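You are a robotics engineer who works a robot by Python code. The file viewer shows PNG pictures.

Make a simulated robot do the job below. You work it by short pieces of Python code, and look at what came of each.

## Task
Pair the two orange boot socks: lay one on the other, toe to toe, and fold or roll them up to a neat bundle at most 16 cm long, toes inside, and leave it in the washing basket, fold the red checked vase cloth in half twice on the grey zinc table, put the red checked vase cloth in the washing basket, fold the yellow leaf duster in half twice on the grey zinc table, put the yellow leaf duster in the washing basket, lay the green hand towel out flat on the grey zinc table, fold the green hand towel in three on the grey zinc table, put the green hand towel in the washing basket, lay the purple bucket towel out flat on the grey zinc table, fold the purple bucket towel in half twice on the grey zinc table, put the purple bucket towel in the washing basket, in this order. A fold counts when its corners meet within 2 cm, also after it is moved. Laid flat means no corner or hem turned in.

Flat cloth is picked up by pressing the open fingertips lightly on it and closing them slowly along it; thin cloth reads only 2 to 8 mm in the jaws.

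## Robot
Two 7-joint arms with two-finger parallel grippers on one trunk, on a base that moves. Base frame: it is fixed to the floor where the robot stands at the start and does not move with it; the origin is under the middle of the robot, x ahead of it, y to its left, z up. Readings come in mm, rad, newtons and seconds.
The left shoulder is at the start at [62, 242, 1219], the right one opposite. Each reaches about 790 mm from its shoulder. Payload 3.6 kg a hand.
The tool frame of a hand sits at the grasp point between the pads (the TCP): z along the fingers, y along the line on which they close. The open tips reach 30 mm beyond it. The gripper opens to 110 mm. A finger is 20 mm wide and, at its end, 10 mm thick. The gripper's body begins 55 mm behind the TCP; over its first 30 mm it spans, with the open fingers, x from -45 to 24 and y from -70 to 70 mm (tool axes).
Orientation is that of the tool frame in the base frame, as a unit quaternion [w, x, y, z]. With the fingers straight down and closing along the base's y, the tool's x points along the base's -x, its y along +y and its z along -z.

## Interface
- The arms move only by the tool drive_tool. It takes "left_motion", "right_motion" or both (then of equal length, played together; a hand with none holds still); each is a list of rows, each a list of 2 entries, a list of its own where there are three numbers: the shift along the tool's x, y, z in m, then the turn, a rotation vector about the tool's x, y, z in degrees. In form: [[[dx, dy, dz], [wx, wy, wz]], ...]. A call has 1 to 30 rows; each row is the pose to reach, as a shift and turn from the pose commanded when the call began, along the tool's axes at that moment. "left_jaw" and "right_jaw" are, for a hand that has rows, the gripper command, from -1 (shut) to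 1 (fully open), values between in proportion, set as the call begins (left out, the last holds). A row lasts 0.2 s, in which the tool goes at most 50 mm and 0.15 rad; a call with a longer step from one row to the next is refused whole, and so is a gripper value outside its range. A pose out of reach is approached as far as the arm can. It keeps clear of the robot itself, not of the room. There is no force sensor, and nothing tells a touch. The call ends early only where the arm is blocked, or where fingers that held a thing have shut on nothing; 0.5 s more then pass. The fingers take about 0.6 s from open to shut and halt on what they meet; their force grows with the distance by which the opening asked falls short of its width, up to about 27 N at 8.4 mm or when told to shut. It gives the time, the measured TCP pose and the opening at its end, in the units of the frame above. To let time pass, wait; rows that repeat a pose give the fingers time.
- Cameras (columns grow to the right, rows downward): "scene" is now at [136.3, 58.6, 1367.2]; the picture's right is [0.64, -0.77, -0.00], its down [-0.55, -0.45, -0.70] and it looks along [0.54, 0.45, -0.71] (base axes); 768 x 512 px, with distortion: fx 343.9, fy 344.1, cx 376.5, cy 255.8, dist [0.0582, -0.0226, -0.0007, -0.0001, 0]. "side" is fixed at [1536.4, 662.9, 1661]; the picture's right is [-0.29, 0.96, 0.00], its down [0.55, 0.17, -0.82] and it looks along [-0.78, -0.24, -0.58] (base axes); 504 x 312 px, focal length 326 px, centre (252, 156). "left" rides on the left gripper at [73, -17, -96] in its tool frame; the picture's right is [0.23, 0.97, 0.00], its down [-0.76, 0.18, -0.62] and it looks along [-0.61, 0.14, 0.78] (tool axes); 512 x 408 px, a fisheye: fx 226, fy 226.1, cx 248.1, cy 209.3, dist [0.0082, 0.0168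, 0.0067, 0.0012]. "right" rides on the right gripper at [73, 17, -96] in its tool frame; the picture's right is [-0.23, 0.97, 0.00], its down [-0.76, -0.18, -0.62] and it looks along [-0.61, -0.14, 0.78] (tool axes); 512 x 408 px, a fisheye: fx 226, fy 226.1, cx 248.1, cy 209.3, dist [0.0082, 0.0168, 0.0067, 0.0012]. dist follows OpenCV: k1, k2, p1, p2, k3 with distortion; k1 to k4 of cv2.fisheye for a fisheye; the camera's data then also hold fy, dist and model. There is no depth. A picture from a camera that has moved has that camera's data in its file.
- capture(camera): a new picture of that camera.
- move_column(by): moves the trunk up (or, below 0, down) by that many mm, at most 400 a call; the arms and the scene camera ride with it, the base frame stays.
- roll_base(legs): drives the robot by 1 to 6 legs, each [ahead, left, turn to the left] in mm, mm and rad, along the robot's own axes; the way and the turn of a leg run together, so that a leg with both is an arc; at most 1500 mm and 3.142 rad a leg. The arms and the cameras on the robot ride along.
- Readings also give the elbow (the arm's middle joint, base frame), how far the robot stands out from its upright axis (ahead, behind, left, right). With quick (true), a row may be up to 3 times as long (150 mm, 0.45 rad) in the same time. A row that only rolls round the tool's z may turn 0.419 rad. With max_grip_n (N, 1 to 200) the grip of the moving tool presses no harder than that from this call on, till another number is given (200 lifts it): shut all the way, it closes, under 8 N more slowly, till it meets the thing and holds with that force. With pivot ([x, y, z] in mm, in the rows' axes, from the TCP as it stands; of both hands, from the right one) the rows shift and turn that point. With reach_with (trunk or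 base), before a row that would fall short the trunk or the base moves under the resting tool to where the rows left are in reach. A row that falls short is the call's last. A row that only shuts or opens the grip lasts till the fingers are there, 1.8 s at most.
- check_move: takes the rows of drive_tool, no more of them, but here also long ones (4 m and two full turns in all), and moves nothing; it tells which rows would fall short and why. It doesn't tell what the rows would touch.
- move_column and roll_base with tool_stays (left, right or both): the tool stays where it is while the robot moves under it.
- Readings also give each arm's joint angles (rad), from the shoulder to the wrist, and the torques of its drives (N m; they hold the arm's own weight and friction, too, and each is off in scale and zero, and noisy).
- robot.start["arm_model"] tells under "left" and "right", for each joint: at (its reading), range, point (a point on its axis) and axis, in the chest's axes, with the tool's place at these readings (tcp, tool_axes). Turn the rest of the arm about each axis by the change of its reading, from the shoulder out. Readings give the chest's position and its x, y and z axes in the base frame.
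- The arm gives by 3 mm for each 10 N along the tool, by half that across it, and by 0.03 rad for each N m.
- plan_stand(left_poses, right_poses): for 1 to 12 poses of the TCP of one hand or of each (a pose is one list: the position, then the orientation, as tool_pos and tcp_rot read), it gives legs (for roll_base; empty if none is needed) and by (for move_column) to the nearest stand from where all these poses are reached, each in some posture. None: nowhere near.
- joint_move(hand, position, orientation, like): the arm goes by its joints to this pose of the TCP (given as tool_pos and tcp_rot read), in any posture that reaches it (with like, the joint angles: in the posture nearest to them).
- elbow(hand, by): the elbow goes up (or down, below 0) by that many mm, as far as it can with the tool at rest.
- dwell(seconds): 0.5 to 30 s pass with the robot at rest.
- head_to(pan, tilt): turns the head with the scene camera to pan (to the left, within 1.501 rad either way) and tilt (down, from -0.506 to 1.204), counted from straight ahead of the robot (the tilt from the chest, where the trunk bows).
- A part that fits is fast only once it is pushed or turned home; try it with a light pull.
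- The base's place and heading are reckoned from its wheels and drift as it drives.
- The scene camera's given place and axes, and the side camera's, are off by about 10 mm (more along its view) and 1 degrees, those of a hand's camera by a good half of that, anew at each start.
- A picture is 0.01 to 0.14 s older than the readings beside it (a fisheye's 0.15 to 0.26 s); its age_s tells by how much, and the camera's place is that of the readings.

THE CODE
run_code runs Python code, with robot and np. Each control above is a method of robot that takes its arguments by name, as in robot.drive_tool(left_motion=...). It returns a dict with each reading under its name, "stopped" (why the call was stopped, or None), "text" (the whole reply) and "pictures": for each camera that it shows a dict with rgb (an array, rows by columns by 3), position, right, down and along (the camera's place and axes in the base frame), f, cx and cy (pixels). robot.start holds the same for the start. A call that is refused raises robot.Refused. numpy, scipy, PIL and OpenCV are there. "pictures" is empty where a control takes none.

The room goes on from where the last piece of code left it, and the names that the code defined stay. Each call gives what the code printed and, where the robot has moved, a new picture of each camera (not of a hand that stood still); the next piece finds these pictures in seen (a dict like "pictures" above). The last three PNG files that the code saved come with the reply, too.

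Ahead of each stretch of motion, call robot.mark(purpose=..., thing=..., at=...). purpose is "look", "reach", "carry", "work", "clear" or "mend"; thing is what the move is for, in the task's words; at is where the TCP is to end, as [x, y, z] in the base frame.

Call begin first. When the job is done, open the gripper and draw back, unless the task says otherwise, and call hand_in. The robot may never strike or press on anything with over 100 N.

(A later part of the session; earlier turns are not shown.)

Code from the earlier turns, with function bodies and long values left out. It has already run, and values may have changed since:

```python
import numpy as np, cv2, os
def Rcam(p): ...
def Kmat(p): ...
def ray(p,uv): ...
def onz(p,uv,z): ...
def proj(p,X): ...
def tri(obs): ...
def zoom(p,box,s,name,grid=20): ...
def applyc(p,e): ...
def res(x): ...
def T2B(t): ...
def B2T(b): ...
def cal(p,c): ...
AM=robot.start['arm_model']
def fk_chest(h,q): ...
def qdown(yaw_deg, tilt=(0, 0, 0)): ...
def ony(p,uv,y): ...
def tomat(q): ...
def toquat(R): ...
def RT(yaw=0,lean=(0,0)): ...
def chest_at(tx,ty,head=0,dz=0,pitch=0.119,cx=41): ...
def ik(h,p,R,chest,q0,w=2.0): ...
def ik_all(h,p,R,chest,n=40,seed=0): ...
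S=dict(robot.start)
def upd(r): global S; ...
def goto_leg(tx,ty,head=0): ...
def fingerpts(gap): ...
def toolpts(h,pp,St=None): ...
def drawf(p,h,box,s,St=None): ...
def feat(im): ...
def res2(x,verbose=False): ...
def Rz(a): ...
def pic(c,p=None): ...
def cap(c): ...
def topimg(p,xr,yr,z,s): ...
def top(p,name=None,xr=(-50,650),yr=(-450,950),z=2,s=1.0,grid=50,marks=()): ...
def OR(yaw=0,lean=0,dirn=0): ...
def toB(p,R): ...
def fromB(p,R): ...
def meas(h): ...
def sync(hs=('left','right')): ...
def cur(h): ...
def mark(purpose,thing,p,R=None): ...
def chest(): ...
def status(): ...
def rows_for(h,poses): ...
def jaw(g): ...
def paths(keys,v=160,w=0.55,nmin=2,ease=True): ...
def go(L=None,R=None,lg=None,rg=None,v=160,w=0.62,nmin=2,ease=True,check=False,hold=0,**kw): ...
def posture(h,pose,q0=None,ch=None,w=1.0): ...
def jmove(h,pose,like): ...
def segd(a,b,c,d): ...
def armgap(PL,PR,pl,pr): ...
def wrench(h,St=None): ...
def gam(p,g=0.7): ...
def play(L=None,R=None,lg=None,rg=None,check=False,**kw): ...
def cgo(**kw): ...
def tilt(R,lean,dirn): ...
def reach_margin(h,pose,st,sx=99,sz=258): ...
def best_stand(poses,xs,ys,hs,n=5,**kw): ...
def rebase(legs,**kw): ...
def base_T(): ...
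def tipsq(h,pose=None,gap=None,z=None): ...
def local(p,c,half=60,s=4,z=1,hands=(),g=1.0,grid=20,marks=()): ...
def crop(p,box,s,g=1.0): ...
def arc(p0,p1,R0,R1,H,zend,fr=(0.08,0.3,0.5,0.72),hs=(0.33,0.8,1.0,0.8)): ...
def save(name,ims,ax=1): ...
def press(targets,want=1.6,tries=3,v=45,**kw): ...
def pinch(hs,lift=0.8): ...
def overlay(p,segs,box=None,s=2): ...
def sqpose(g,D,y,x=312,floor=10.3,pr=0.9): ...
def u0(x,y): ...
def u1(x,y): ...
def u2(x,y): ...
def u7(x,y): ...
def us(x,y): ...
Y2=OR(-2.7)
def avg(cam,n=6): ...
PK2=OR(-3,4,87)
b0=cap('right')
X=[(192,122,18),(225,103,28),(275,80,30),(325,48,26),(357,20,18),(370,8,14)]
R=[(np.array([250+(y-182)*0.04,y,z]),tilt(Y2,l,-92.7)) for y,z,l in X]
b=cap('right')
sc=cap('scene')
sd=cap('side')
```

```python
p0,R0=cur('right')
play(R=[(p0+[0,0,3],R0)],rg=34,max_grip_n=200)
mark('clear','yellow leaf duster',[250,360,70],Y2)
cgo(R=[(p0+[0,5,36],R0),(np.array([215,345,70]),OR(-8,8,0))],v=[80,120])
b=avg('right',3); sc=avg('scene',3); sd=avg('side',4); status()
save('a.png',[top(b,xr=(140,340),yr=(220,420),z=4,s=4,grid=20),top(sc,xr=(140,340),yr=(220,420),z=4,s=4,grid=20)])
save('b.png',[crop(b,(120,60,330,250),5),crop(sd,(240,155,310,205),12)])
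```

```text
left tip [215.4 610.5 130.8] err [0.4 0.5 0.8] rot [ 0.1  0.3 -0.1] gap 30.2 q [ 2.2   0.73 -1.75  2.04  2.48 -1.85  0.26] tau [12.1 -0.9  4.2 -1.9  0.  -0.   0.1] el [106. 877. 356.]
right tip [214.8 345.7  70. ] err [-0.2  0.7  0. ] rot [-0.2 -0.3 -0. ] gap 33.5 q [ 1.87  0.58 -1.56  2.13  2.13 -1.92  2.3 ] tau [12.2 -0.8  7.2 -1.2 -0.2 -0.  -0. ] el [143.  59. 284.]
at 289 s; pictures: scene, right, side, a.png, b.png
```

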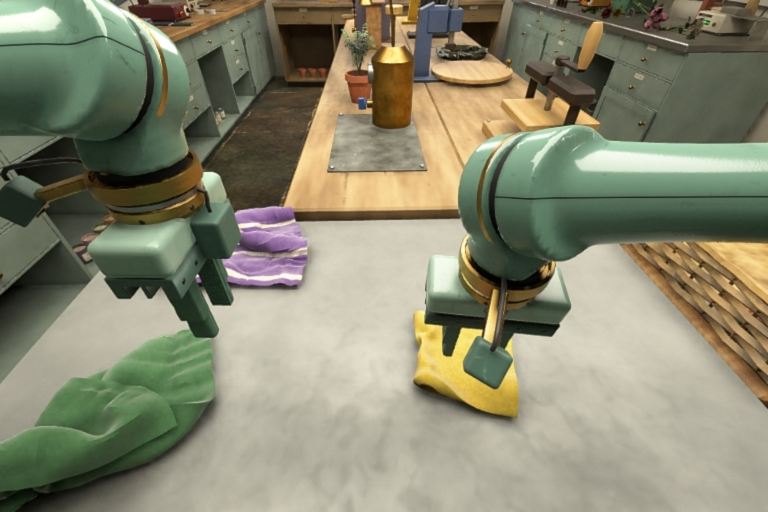

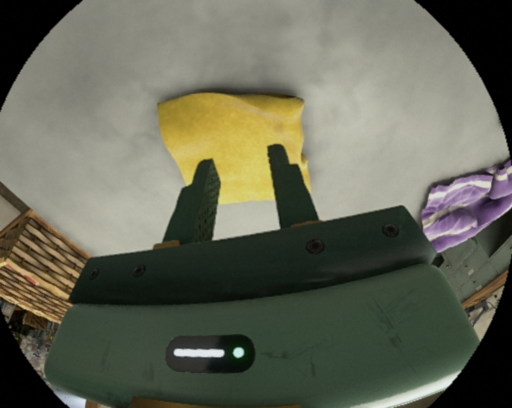

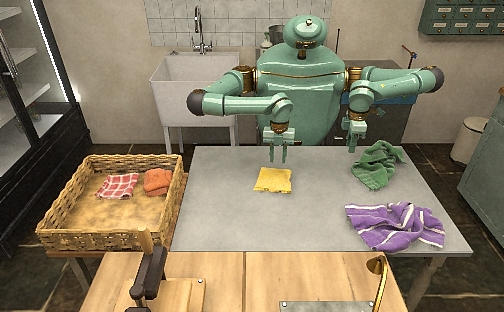

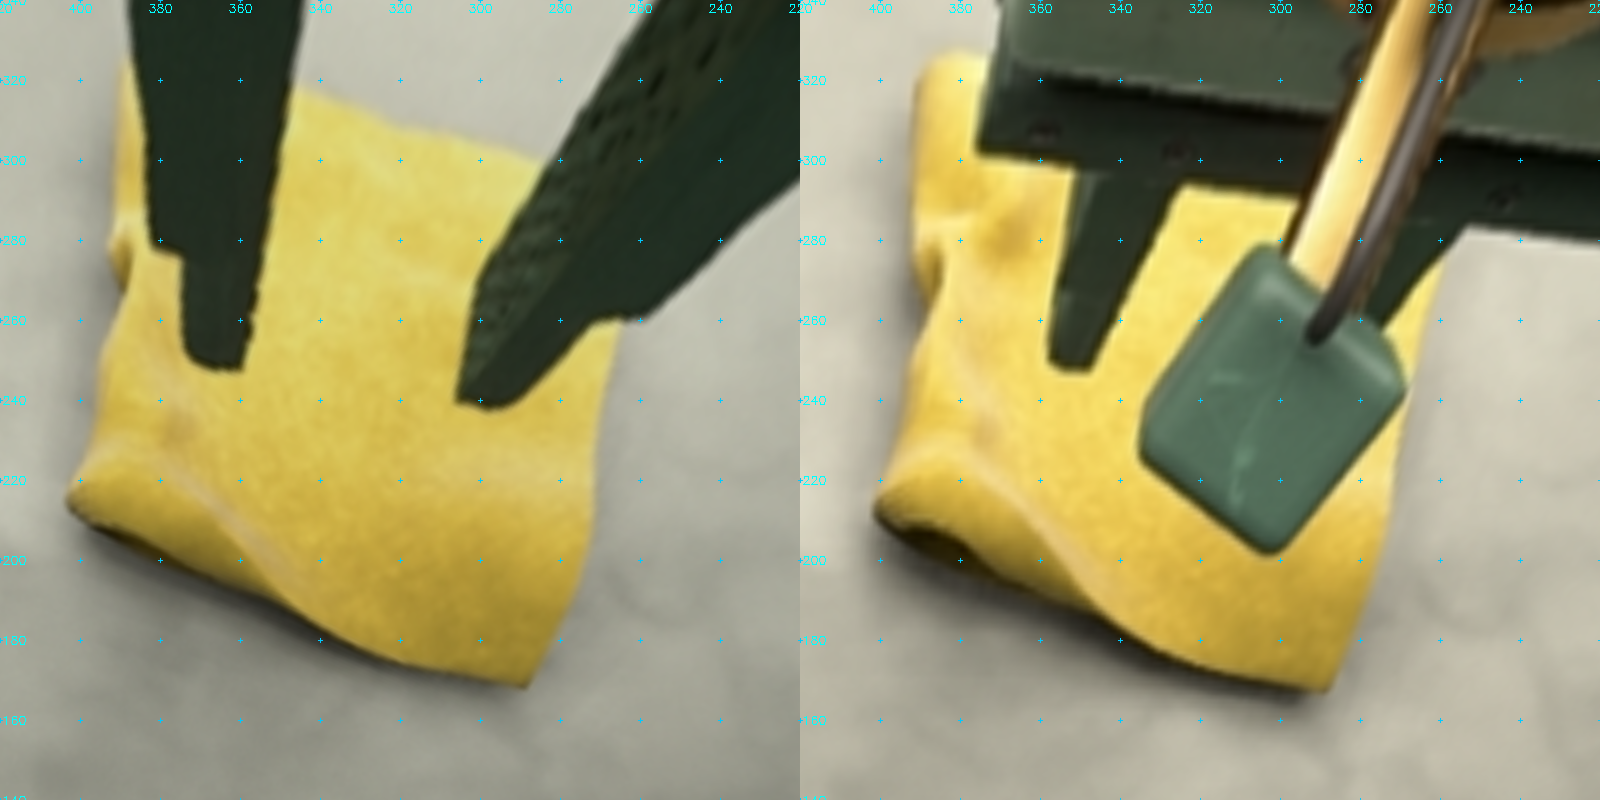

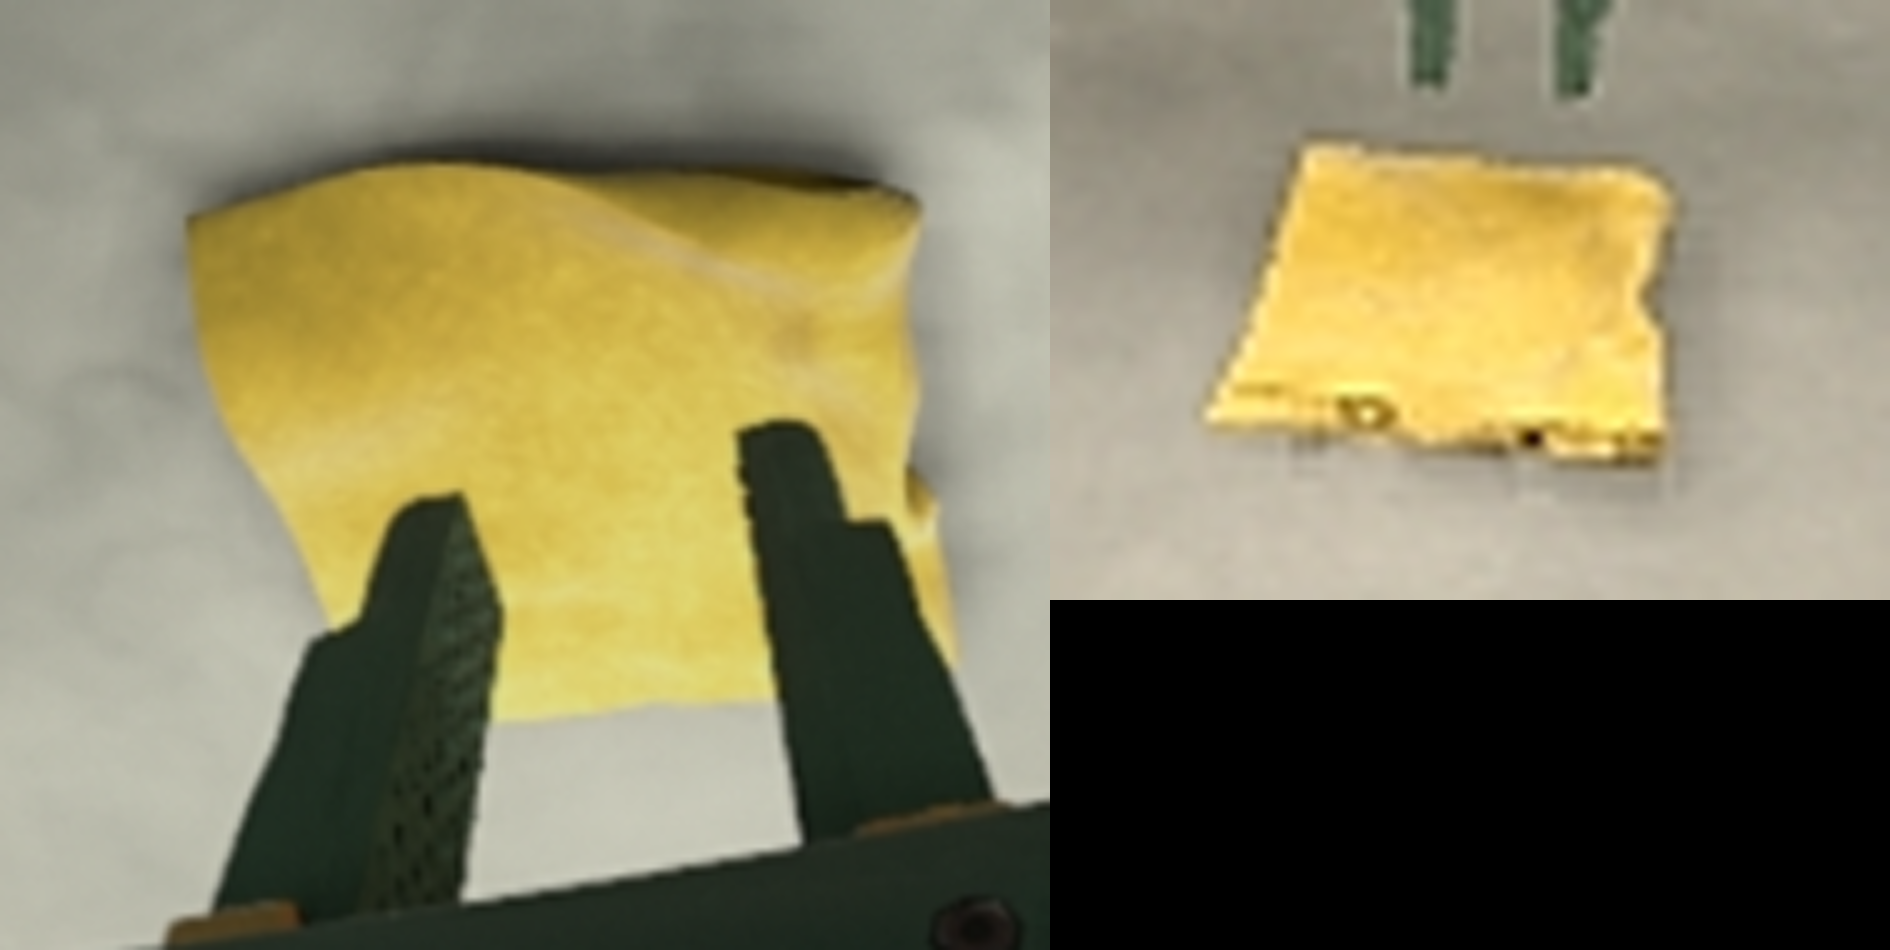

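```python
LK=OR(62,36,62)
mark('look','yellow leaf duster',[172,222,24],LK)
cgo(R=[(np.array([200,280,72]),OR(20,18,40)),(np.array([178,228,40]),OR(55,33,60)),(np.array([172,222,24]),LK)],rg=70,v=[160,160,80],w=0.7)
b=avg('right',3); sc=avg('scene',3); status(); print(b['position'])
save('a.png',[crop(b,(130,80,370,250),6)])
save('b.png',[crop(sc,(400,290,560,430),6)])
```

```text
left tip [215.5 610.4 130.8] err [0.5 0.4 0.8] rot [ 0.2  0.3 -0.1] gap 30.2 q [ 2.2   0.73 -1.75  2.04  2.48 -1.85  0.26] tau [11.8 -0.8  4.2 -2.3 -0.   0.   0.1] el [106. 877. 356.]
right tip [171.8 222.   24.4] err [-0.2  0.   0.4] rot [-0.1 -0.1 -0.2] gap 69.7 q [ 1.14  1.5  -1.14  2.42  1.77 -0.99  0.04] tau [ 5.2  4.9  6.1  1.1 -0.2  0.5  0. ] el [ -87. -100.  240.]
[ 94.588989   118.5347394   89.20466043]
at 292 s; pictures: scene, right, side, a.png, b.png
```

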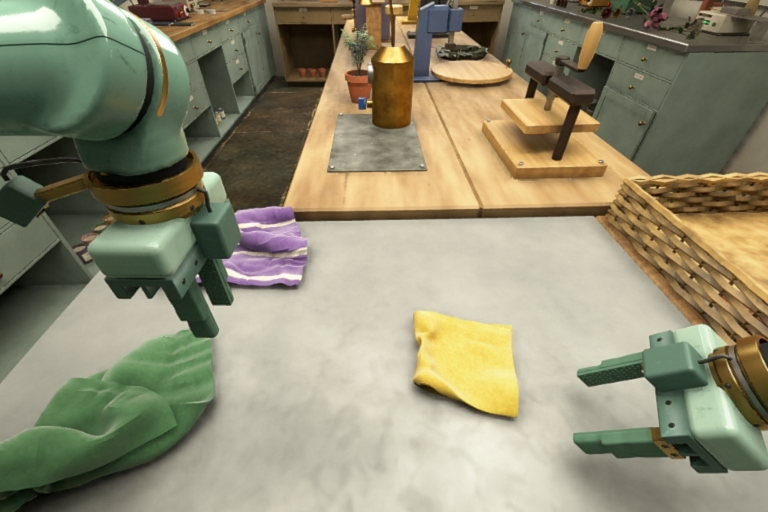

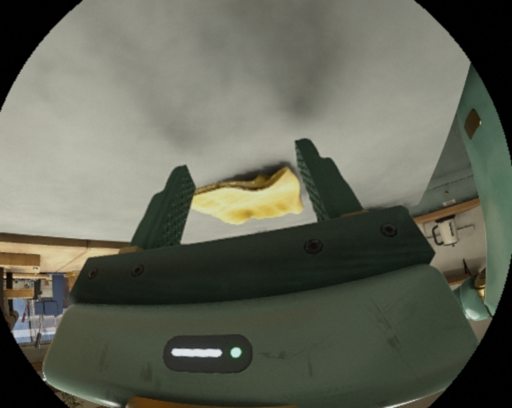

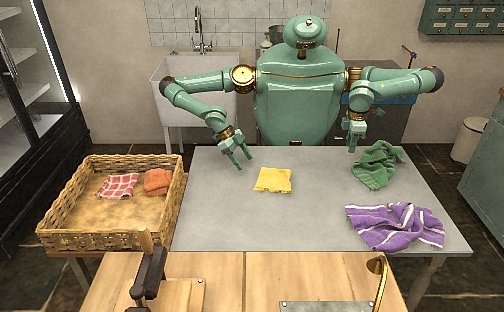

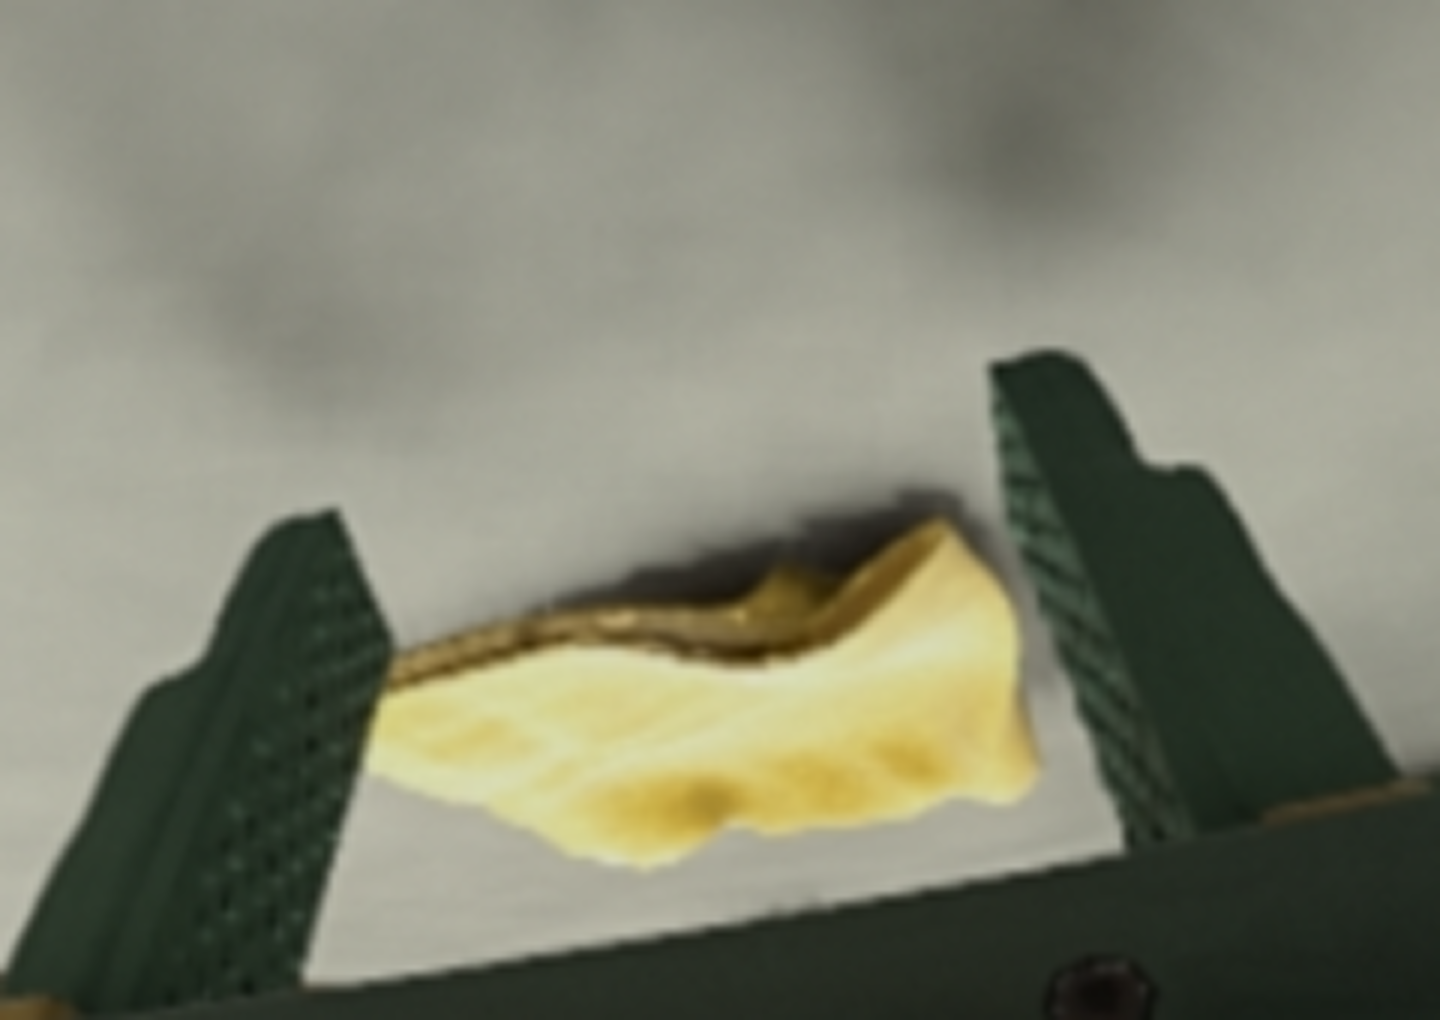

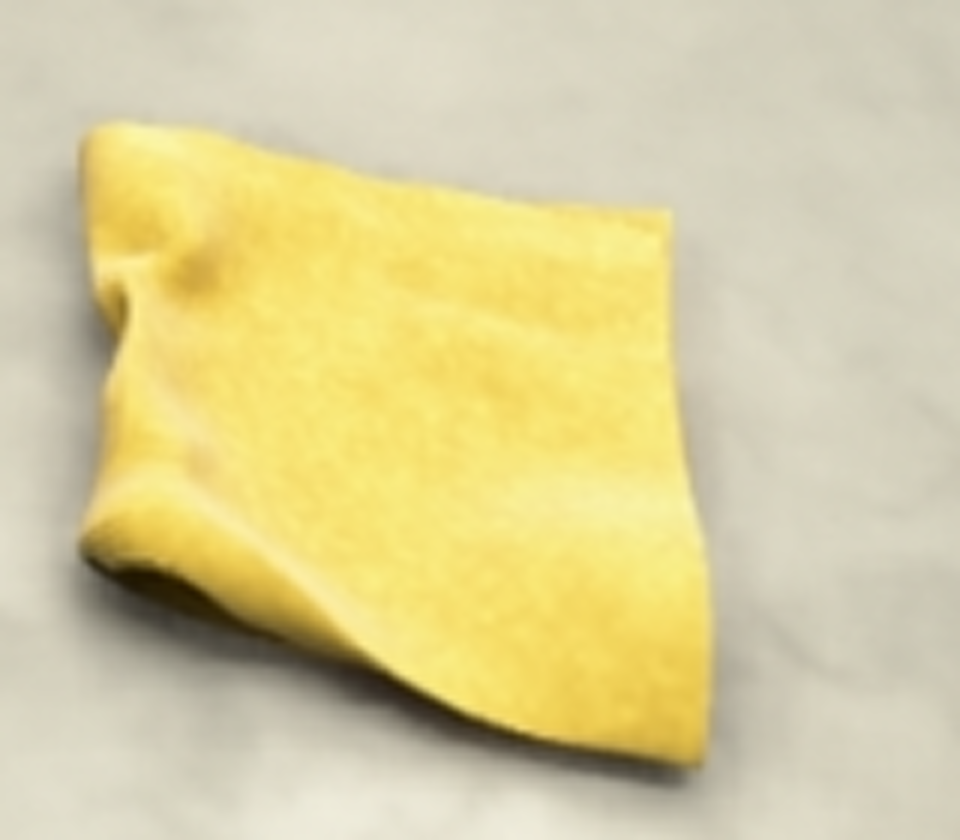

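```python
def uu(x,y): return (130+x/6-0.5,80+y/6-0.5)
for nm,q,z in (('curl',(782,570),0),('low edge',(560,608),2),('low edge2',(400,660),1),('low edge3',(700,608),6),('corner',(945,520),5)): print(nm,onz(b,[uu(*q)],z).round(0))
def sweep_pinch(h,c,yaw,g,side=1,tl=4.5,z0=1.0,want=1.8,gend=4,rate=27):
    """c: tip centre; the cloth lies toward side*closing axis; the inner finger stands still while the outer sweeps in"""
    az=yaw+90*side; u=np.array([np.cos(np.radians(az)),np.sin(np.radians(az)),0]); R=OR(yaw,tl,az)
    return u,R
u,RP=sweep_pinch('right',None,-15.6,32)
E=np.array([252,265.5,0.]); c=E+u*11
mark('mend','yellow leaf duster',c,RP)
cgo(R=[(np.array([205,235,55]),OR(30,20,62)),(np.array([c[0]-4,c[1]-5,45]),OR(-12,6,74)),(np.r_[c[:2],24],RP)],rg=34,v=[170,170,90],w=0.7)
b=cap('right'); status()
save('a.png',[local(b,(245,300),90,5,5,hands=('right',))])
```

```text
curl [[201. 290.   0.]]
low edge [[229. 267.   2.]]
low edge2 [[262. 260.   1.]]
low edge3 [[211. 279.   6.]]
corner [[169. 286.   5.]]
left tip [215.6 610.6 130.7] err [0.6 0.6 0.7] rot [ 0.2  0.3 -0.1] gap 30.2 q [ 2.2   0.73 -1.75  2.04  2.48 -1.85  0.26] tau [11.4 -0.2  4.4 -2.1 -0.   0.1  0. ] el [106. 877. 356.]
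right tip [254.7 276.5  23.7] err [-0.2  0.5 -0.3] rot [-0.2  0.1 -0.2] gap 33.5 q [ 1.66  0.78 -1.47  1.95  2.1  -1.87  2.03] tau [12.4  0.4  7.7  0.3 -0.2  0.2 -0. ] el [107.   8. 233.]
at 295 s; pictures: scene, right, side, a.png
```

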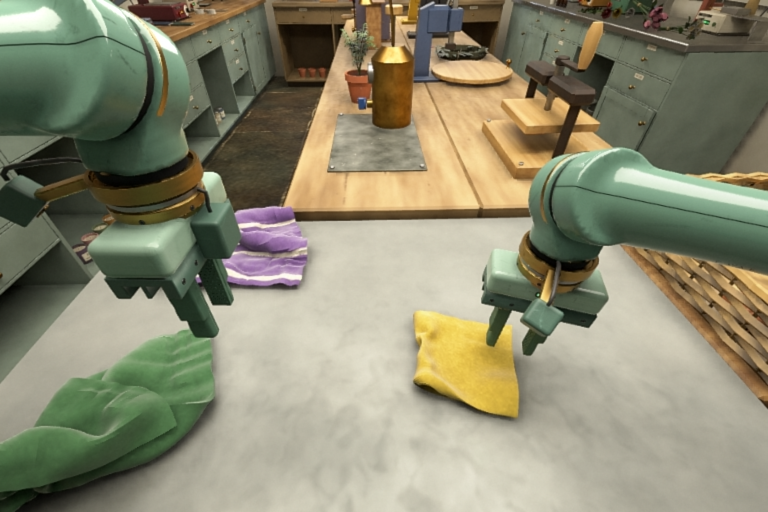

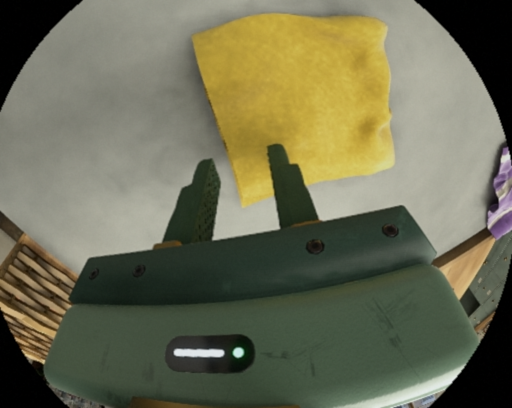

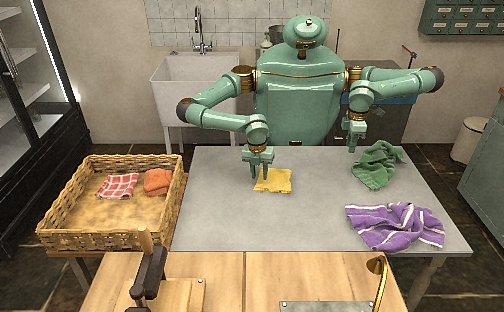

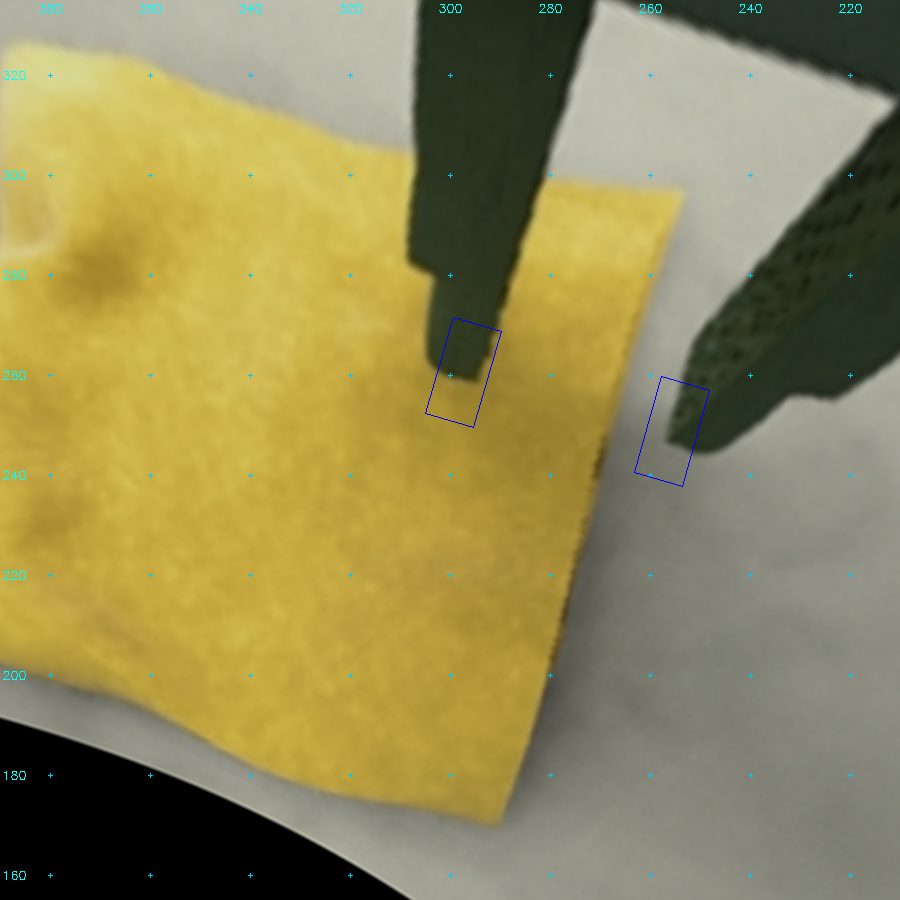

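```python
def sweep(h,u,g,gend=4,rate=27,rise=1.0,force=7):
    p,R=cur(h); n=max(2,int(round((g-gend)/rate/0.2))); P=[(p+u*(g-gend)/2*min(1,(i+1.6)/n)+[0,0,rise*(i+1)/n],R) for i in range(n)]
    return P
c2=c+u*2.5
press({'right':(c2[:2],1.0,RP)},want=1.8)
t0=S['t']
play(R=sweep('right',u,33.5),rg=0,max_grip_n=7); g1=S['right_finger_gap']; print(S['t']-t0,g1)
b0=cap('right')
p,R=cur('right'); play(R=[(p+[0,0,1],R)],rg=0,max_grip_n=22)
b=cap('right'); sc=cap('scene'); status()
save('a.png',[local(b,(245,300),90,4,5,hands=('right',)),crop(b,(170,40,350,220),4)])
save('b.png',[crop(sc,(400,290,560,430),6)])
```

```text
z {'right': 1.0} give {'right': 2.3}
1.5 16.9
left tip [215.2 610.6 130.8] err [0.2 0.6 0.8] rot [ 0.2  0.3 -0.1] gap 30.2 q [ 2.2   0.73 -1.75  2.04  2.48 -1.85  0.26] tau [11.7 -0.7  4.6 -2.3 -0.   0.   0.1] el [106. 877. 356.]
right tip [260.1 292.9   5.1] err [0.5 0.1 2.1] rot [ 0.4 -0.3  0.3] gap 3.1 q [ 1.62  0.73 -1.48  1.92  2.04 -1.83  2.02] tau [11.2 -0.1  5.6  0.8 -0.1  0.1  0. ] el [116.  21. 221.]
at 298 s; pictures: scene, right, side, a.png, b.png
```

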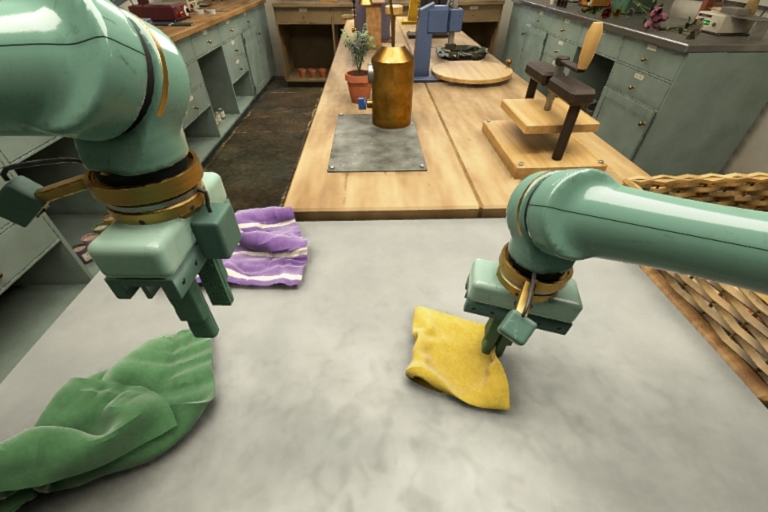

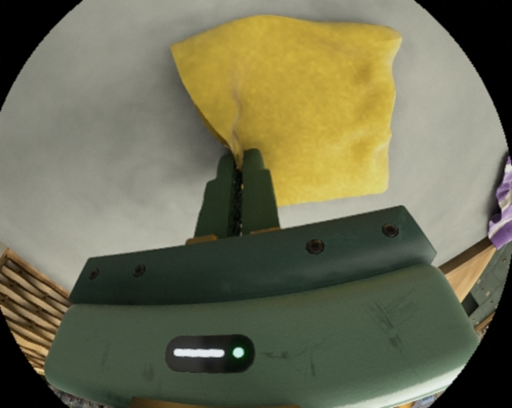

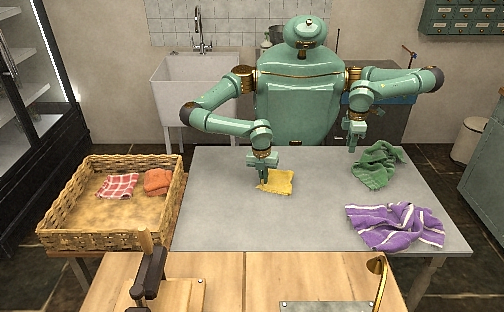

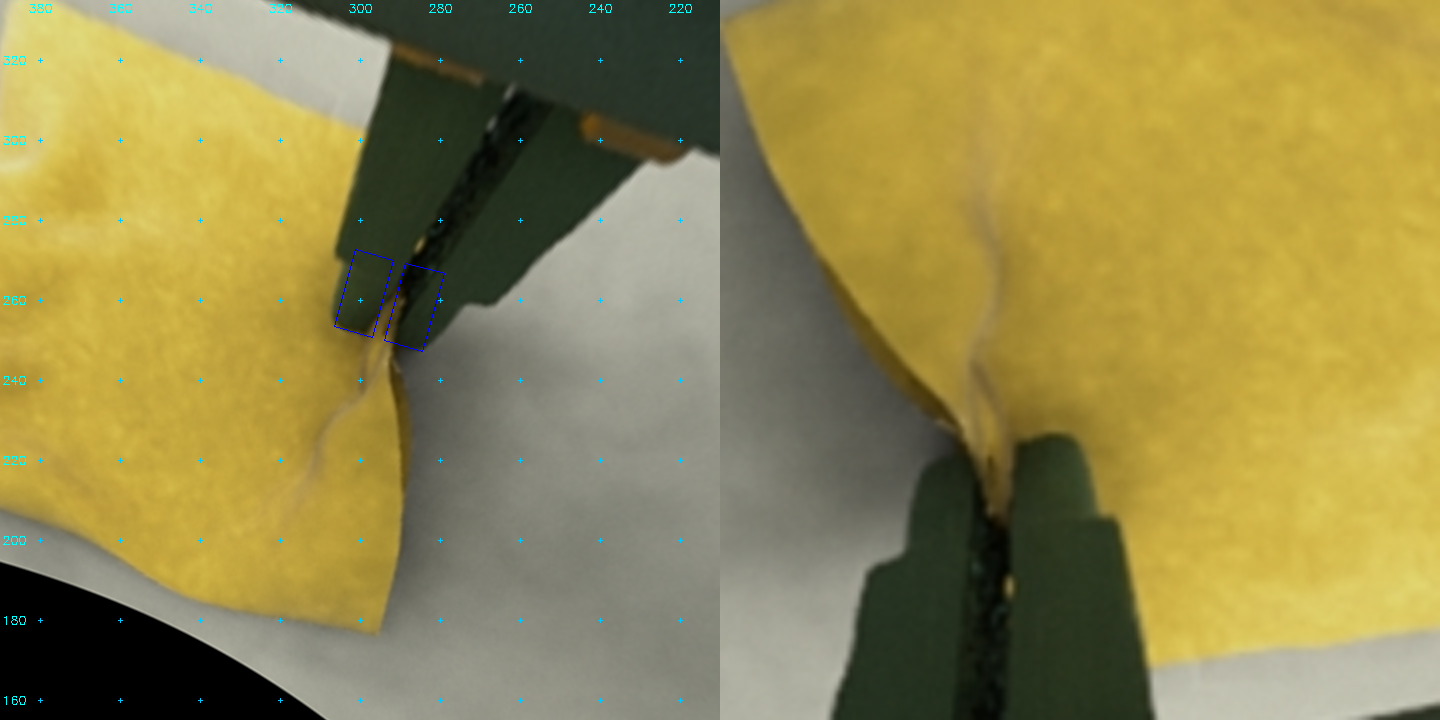

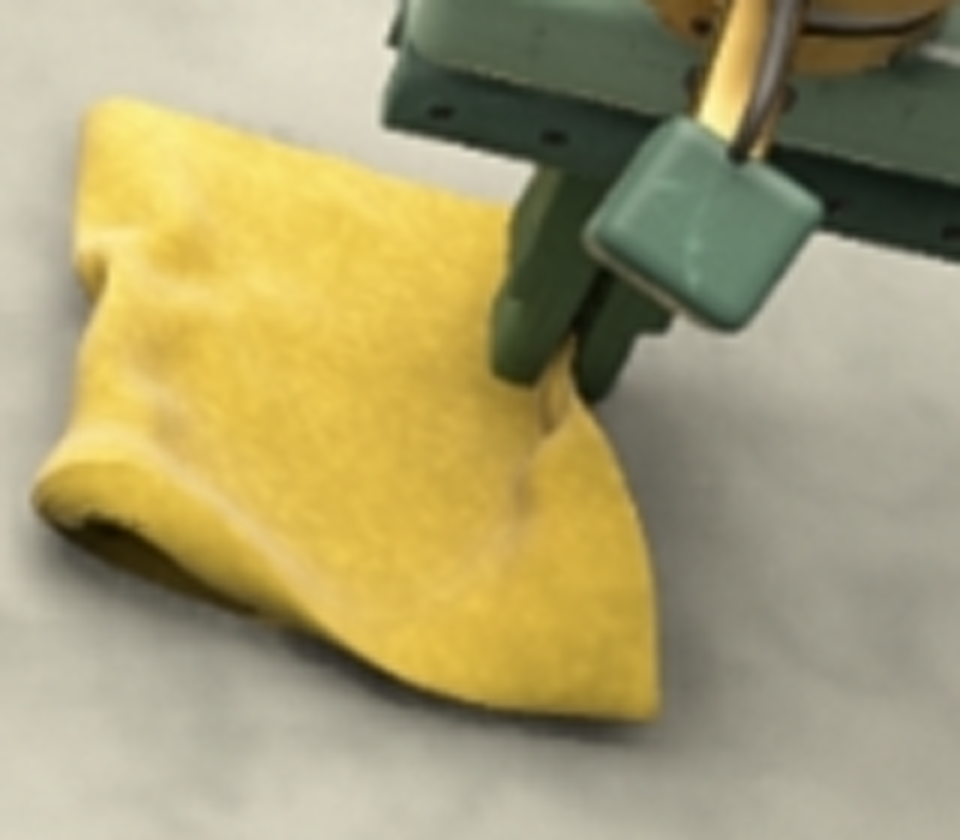

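```python
p,R=cur('right'); RV=OR(-15.6)
cgo(R=[(p+u*2+[0,0,25],R),(p+u*22+[0,0,68],RV)],v=[50,80])
b=cap('right'); sc=cap('scene'); sd=cap('side'); status()
save('a.png',[local(b,(245,320),100,4,3,hands=('right',)),crop(b,(170,10,400,220),4)])
save('b.png',[crop(sc,(380,250,560,430),5),crop(sd,(235,140,315,215),12)])
```

```text
left tip [215.5 610.5 130.7] err [0.5 0.5 0.7] rot [ 0.2  0.3 -0.1] gap 30.2 q [ 2.2   0.73 -1.75  2.04  2.48 -1.85  0.26] tau [11.5 -0.5  4.2 -2.1 -0.1  0.   0. ] el [106. 877. 356.]
right tip [265.7 314.   71.7] err [0.2 0.1 0.7] rot [ 0.1 -0.1  0.2] gap 2.9 q [ 1.84  0.61 -1.54  1.84  2.28 -1.98  2.14] tau [13.9 -0.2  7.3 -0.7 -0.2  0.   0. ] el [140.  53. 276.]
at 300 s; pictures: scene, right, side, a.png, b.png
```

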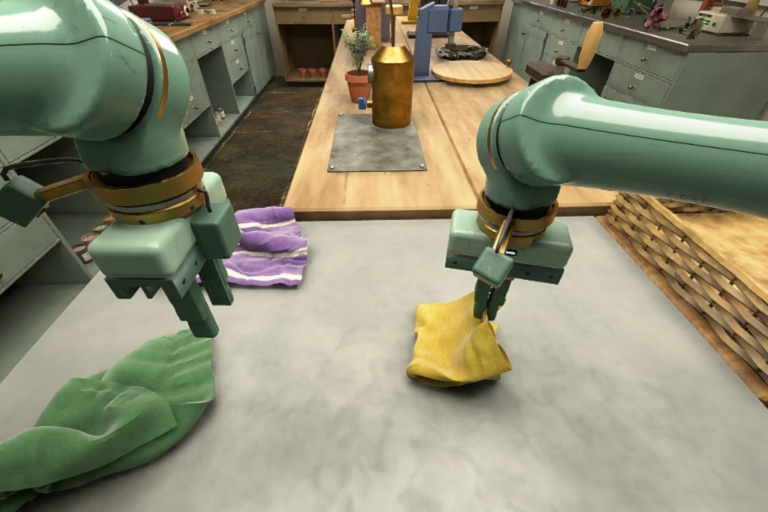

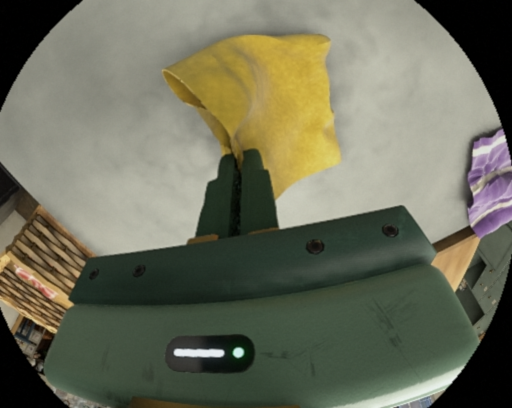

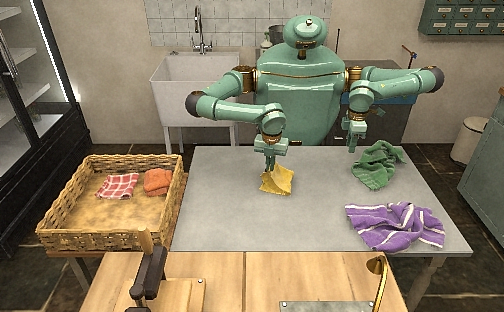

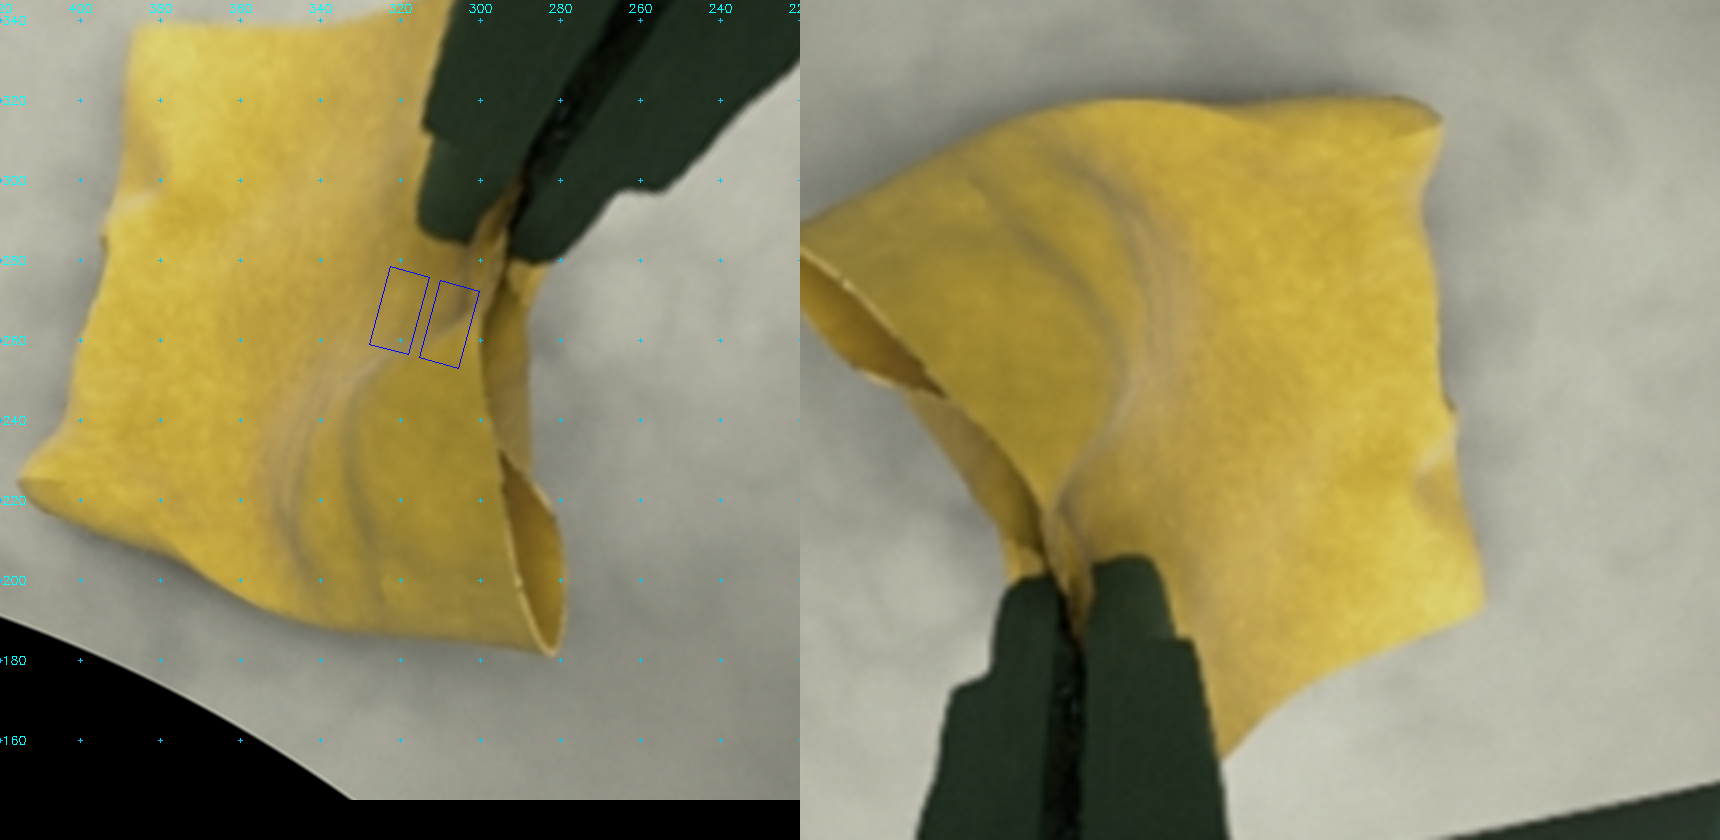

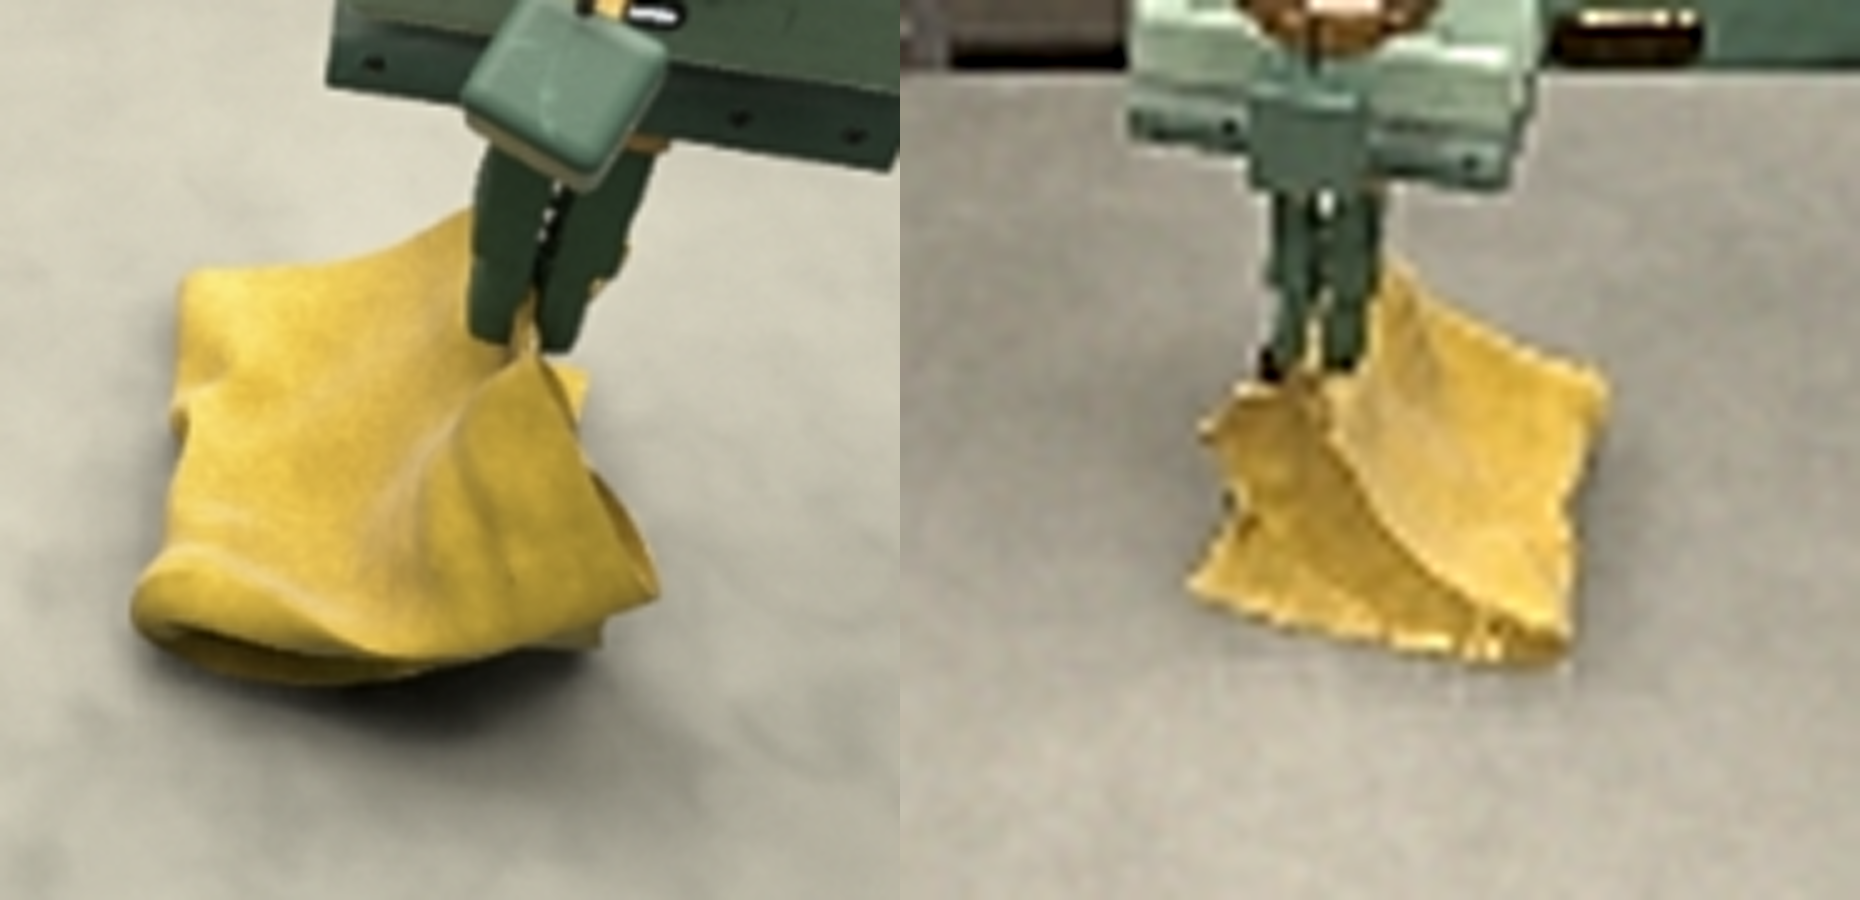

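```python
R0=OR(0)
mark('mend','yellow leaf duster',[260,270,262],R0)
P=[(np.array([272,345,130]),OR(-12,5,0)),(np.array([270,325,205]),OR(-5,10,0)),(np.array([265,270,262]),OR(0,12,0))]
print(go(R=P,check=True))
q,e,_=posture('right',P[-1],S['right_joints'] if 'right_joints' in S else None); print(q,e)
print([ (j['range']) for j in AM['right']['joints']] if 'joints' in AM['right'] else AM['right'].keys()); print(S.keys())
```

```text
every row is in reach
[ 2.2586549   0.70212977 -1.46306171  1.80879941  2.64334828 -2.24173997  1.94238225] 0.009506048273359314
dict_keys(['at', 'range', 'point', 'axis', 'slides', 'tcp', 'tool_axes'])
dict_keys(['stopped', 'text', 't', 'left_tool_pos', 'left_tcp_rot', 'left_finger_gap', 'left_joint angles', 'left_joint torques', 'left_elbow', 'right_tool_pos', 'right_tcp_rot', 'right_finger_gap', 'right_joint angles', 'right_joint torques', 'right_elbow', 'trunk travel left (down, up)', 'robot x, y, heading', 'stands out', 'chest position', 'chest axes', 'head pan, tilt', 'pictures', 'arm_model', 'the left hand was carried 16.0 mm aside', "left joints allow a turn about the tool's z of", "right joints allow a turn about the tool's z of"])
at 300 s; pictures: scene, side
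```

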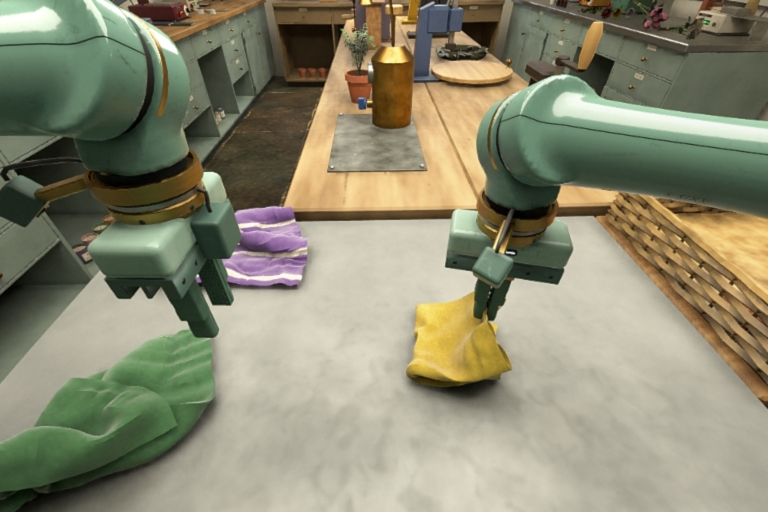

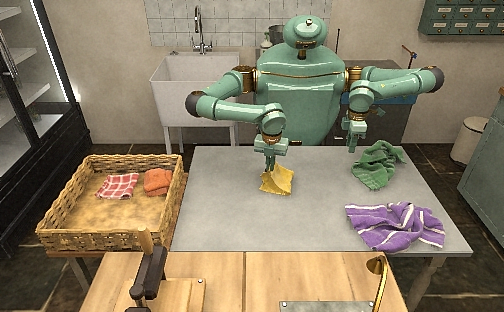

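```python
print(AM['right']['range'])
P=[(np.array([272,345,130]),OR(-12)),(np.array([268,325,205]),OR(-5)),(np.array([262,265,260]),OR(0))]
t=go(R=P,check=True)
if 'every row' not in t: P=[(np.array([272,345,130]),OR(-12,3,0)),(np.array([270,325,205]),OR(-5,6,0)),(np.array([265,265,260]),OR(0,8,0))]
cgo(R=P,v=120)
b=cap('right'); sc=cap('scene'); sd=cap('side'); status()
save('a.png',[crop(b,(150,10,350,220),4)])
save('b.png',[crop(sc,(420,130,680,430),3),crop(sd,(225,100,315,215),8)])
```

```text
[[-1.15192, 2.96706], [-0.40143, 2.56563], [-2.56563, 2.56563], [0.03491, 2.51327], [-2.86234, 2.86234], [-2.86234, 2.86234], [-3.00197, 3.00197]]
left tip [215.8 610.5 130.5] err [0.8 0.5 0.5] rot [ 0.2  0.3 -0.1] gap 30.2 q [ 2.2   0.73 -1.75  2.04  2.48 -1.86  0.26] tau [12.1  0.   4.7 -2.2  0.1 -0.1  0.1] el [106. 877. 355.]
right tip [262.  264.2 259.3] err [-0.  -0.8 -0.7] rot [ 0.1 -0.1  0.3] gap 2.9 q [ 2.39  0.65 -1.69  1.64  2.86 -2.23  1.8 ] tau [13.2 -2.3  7.  -3.1 -0.  -0.  -0. ] el [ 90.  43. 405.]
at 303 s; pictures: scene, right, side, a.png, b.png
```

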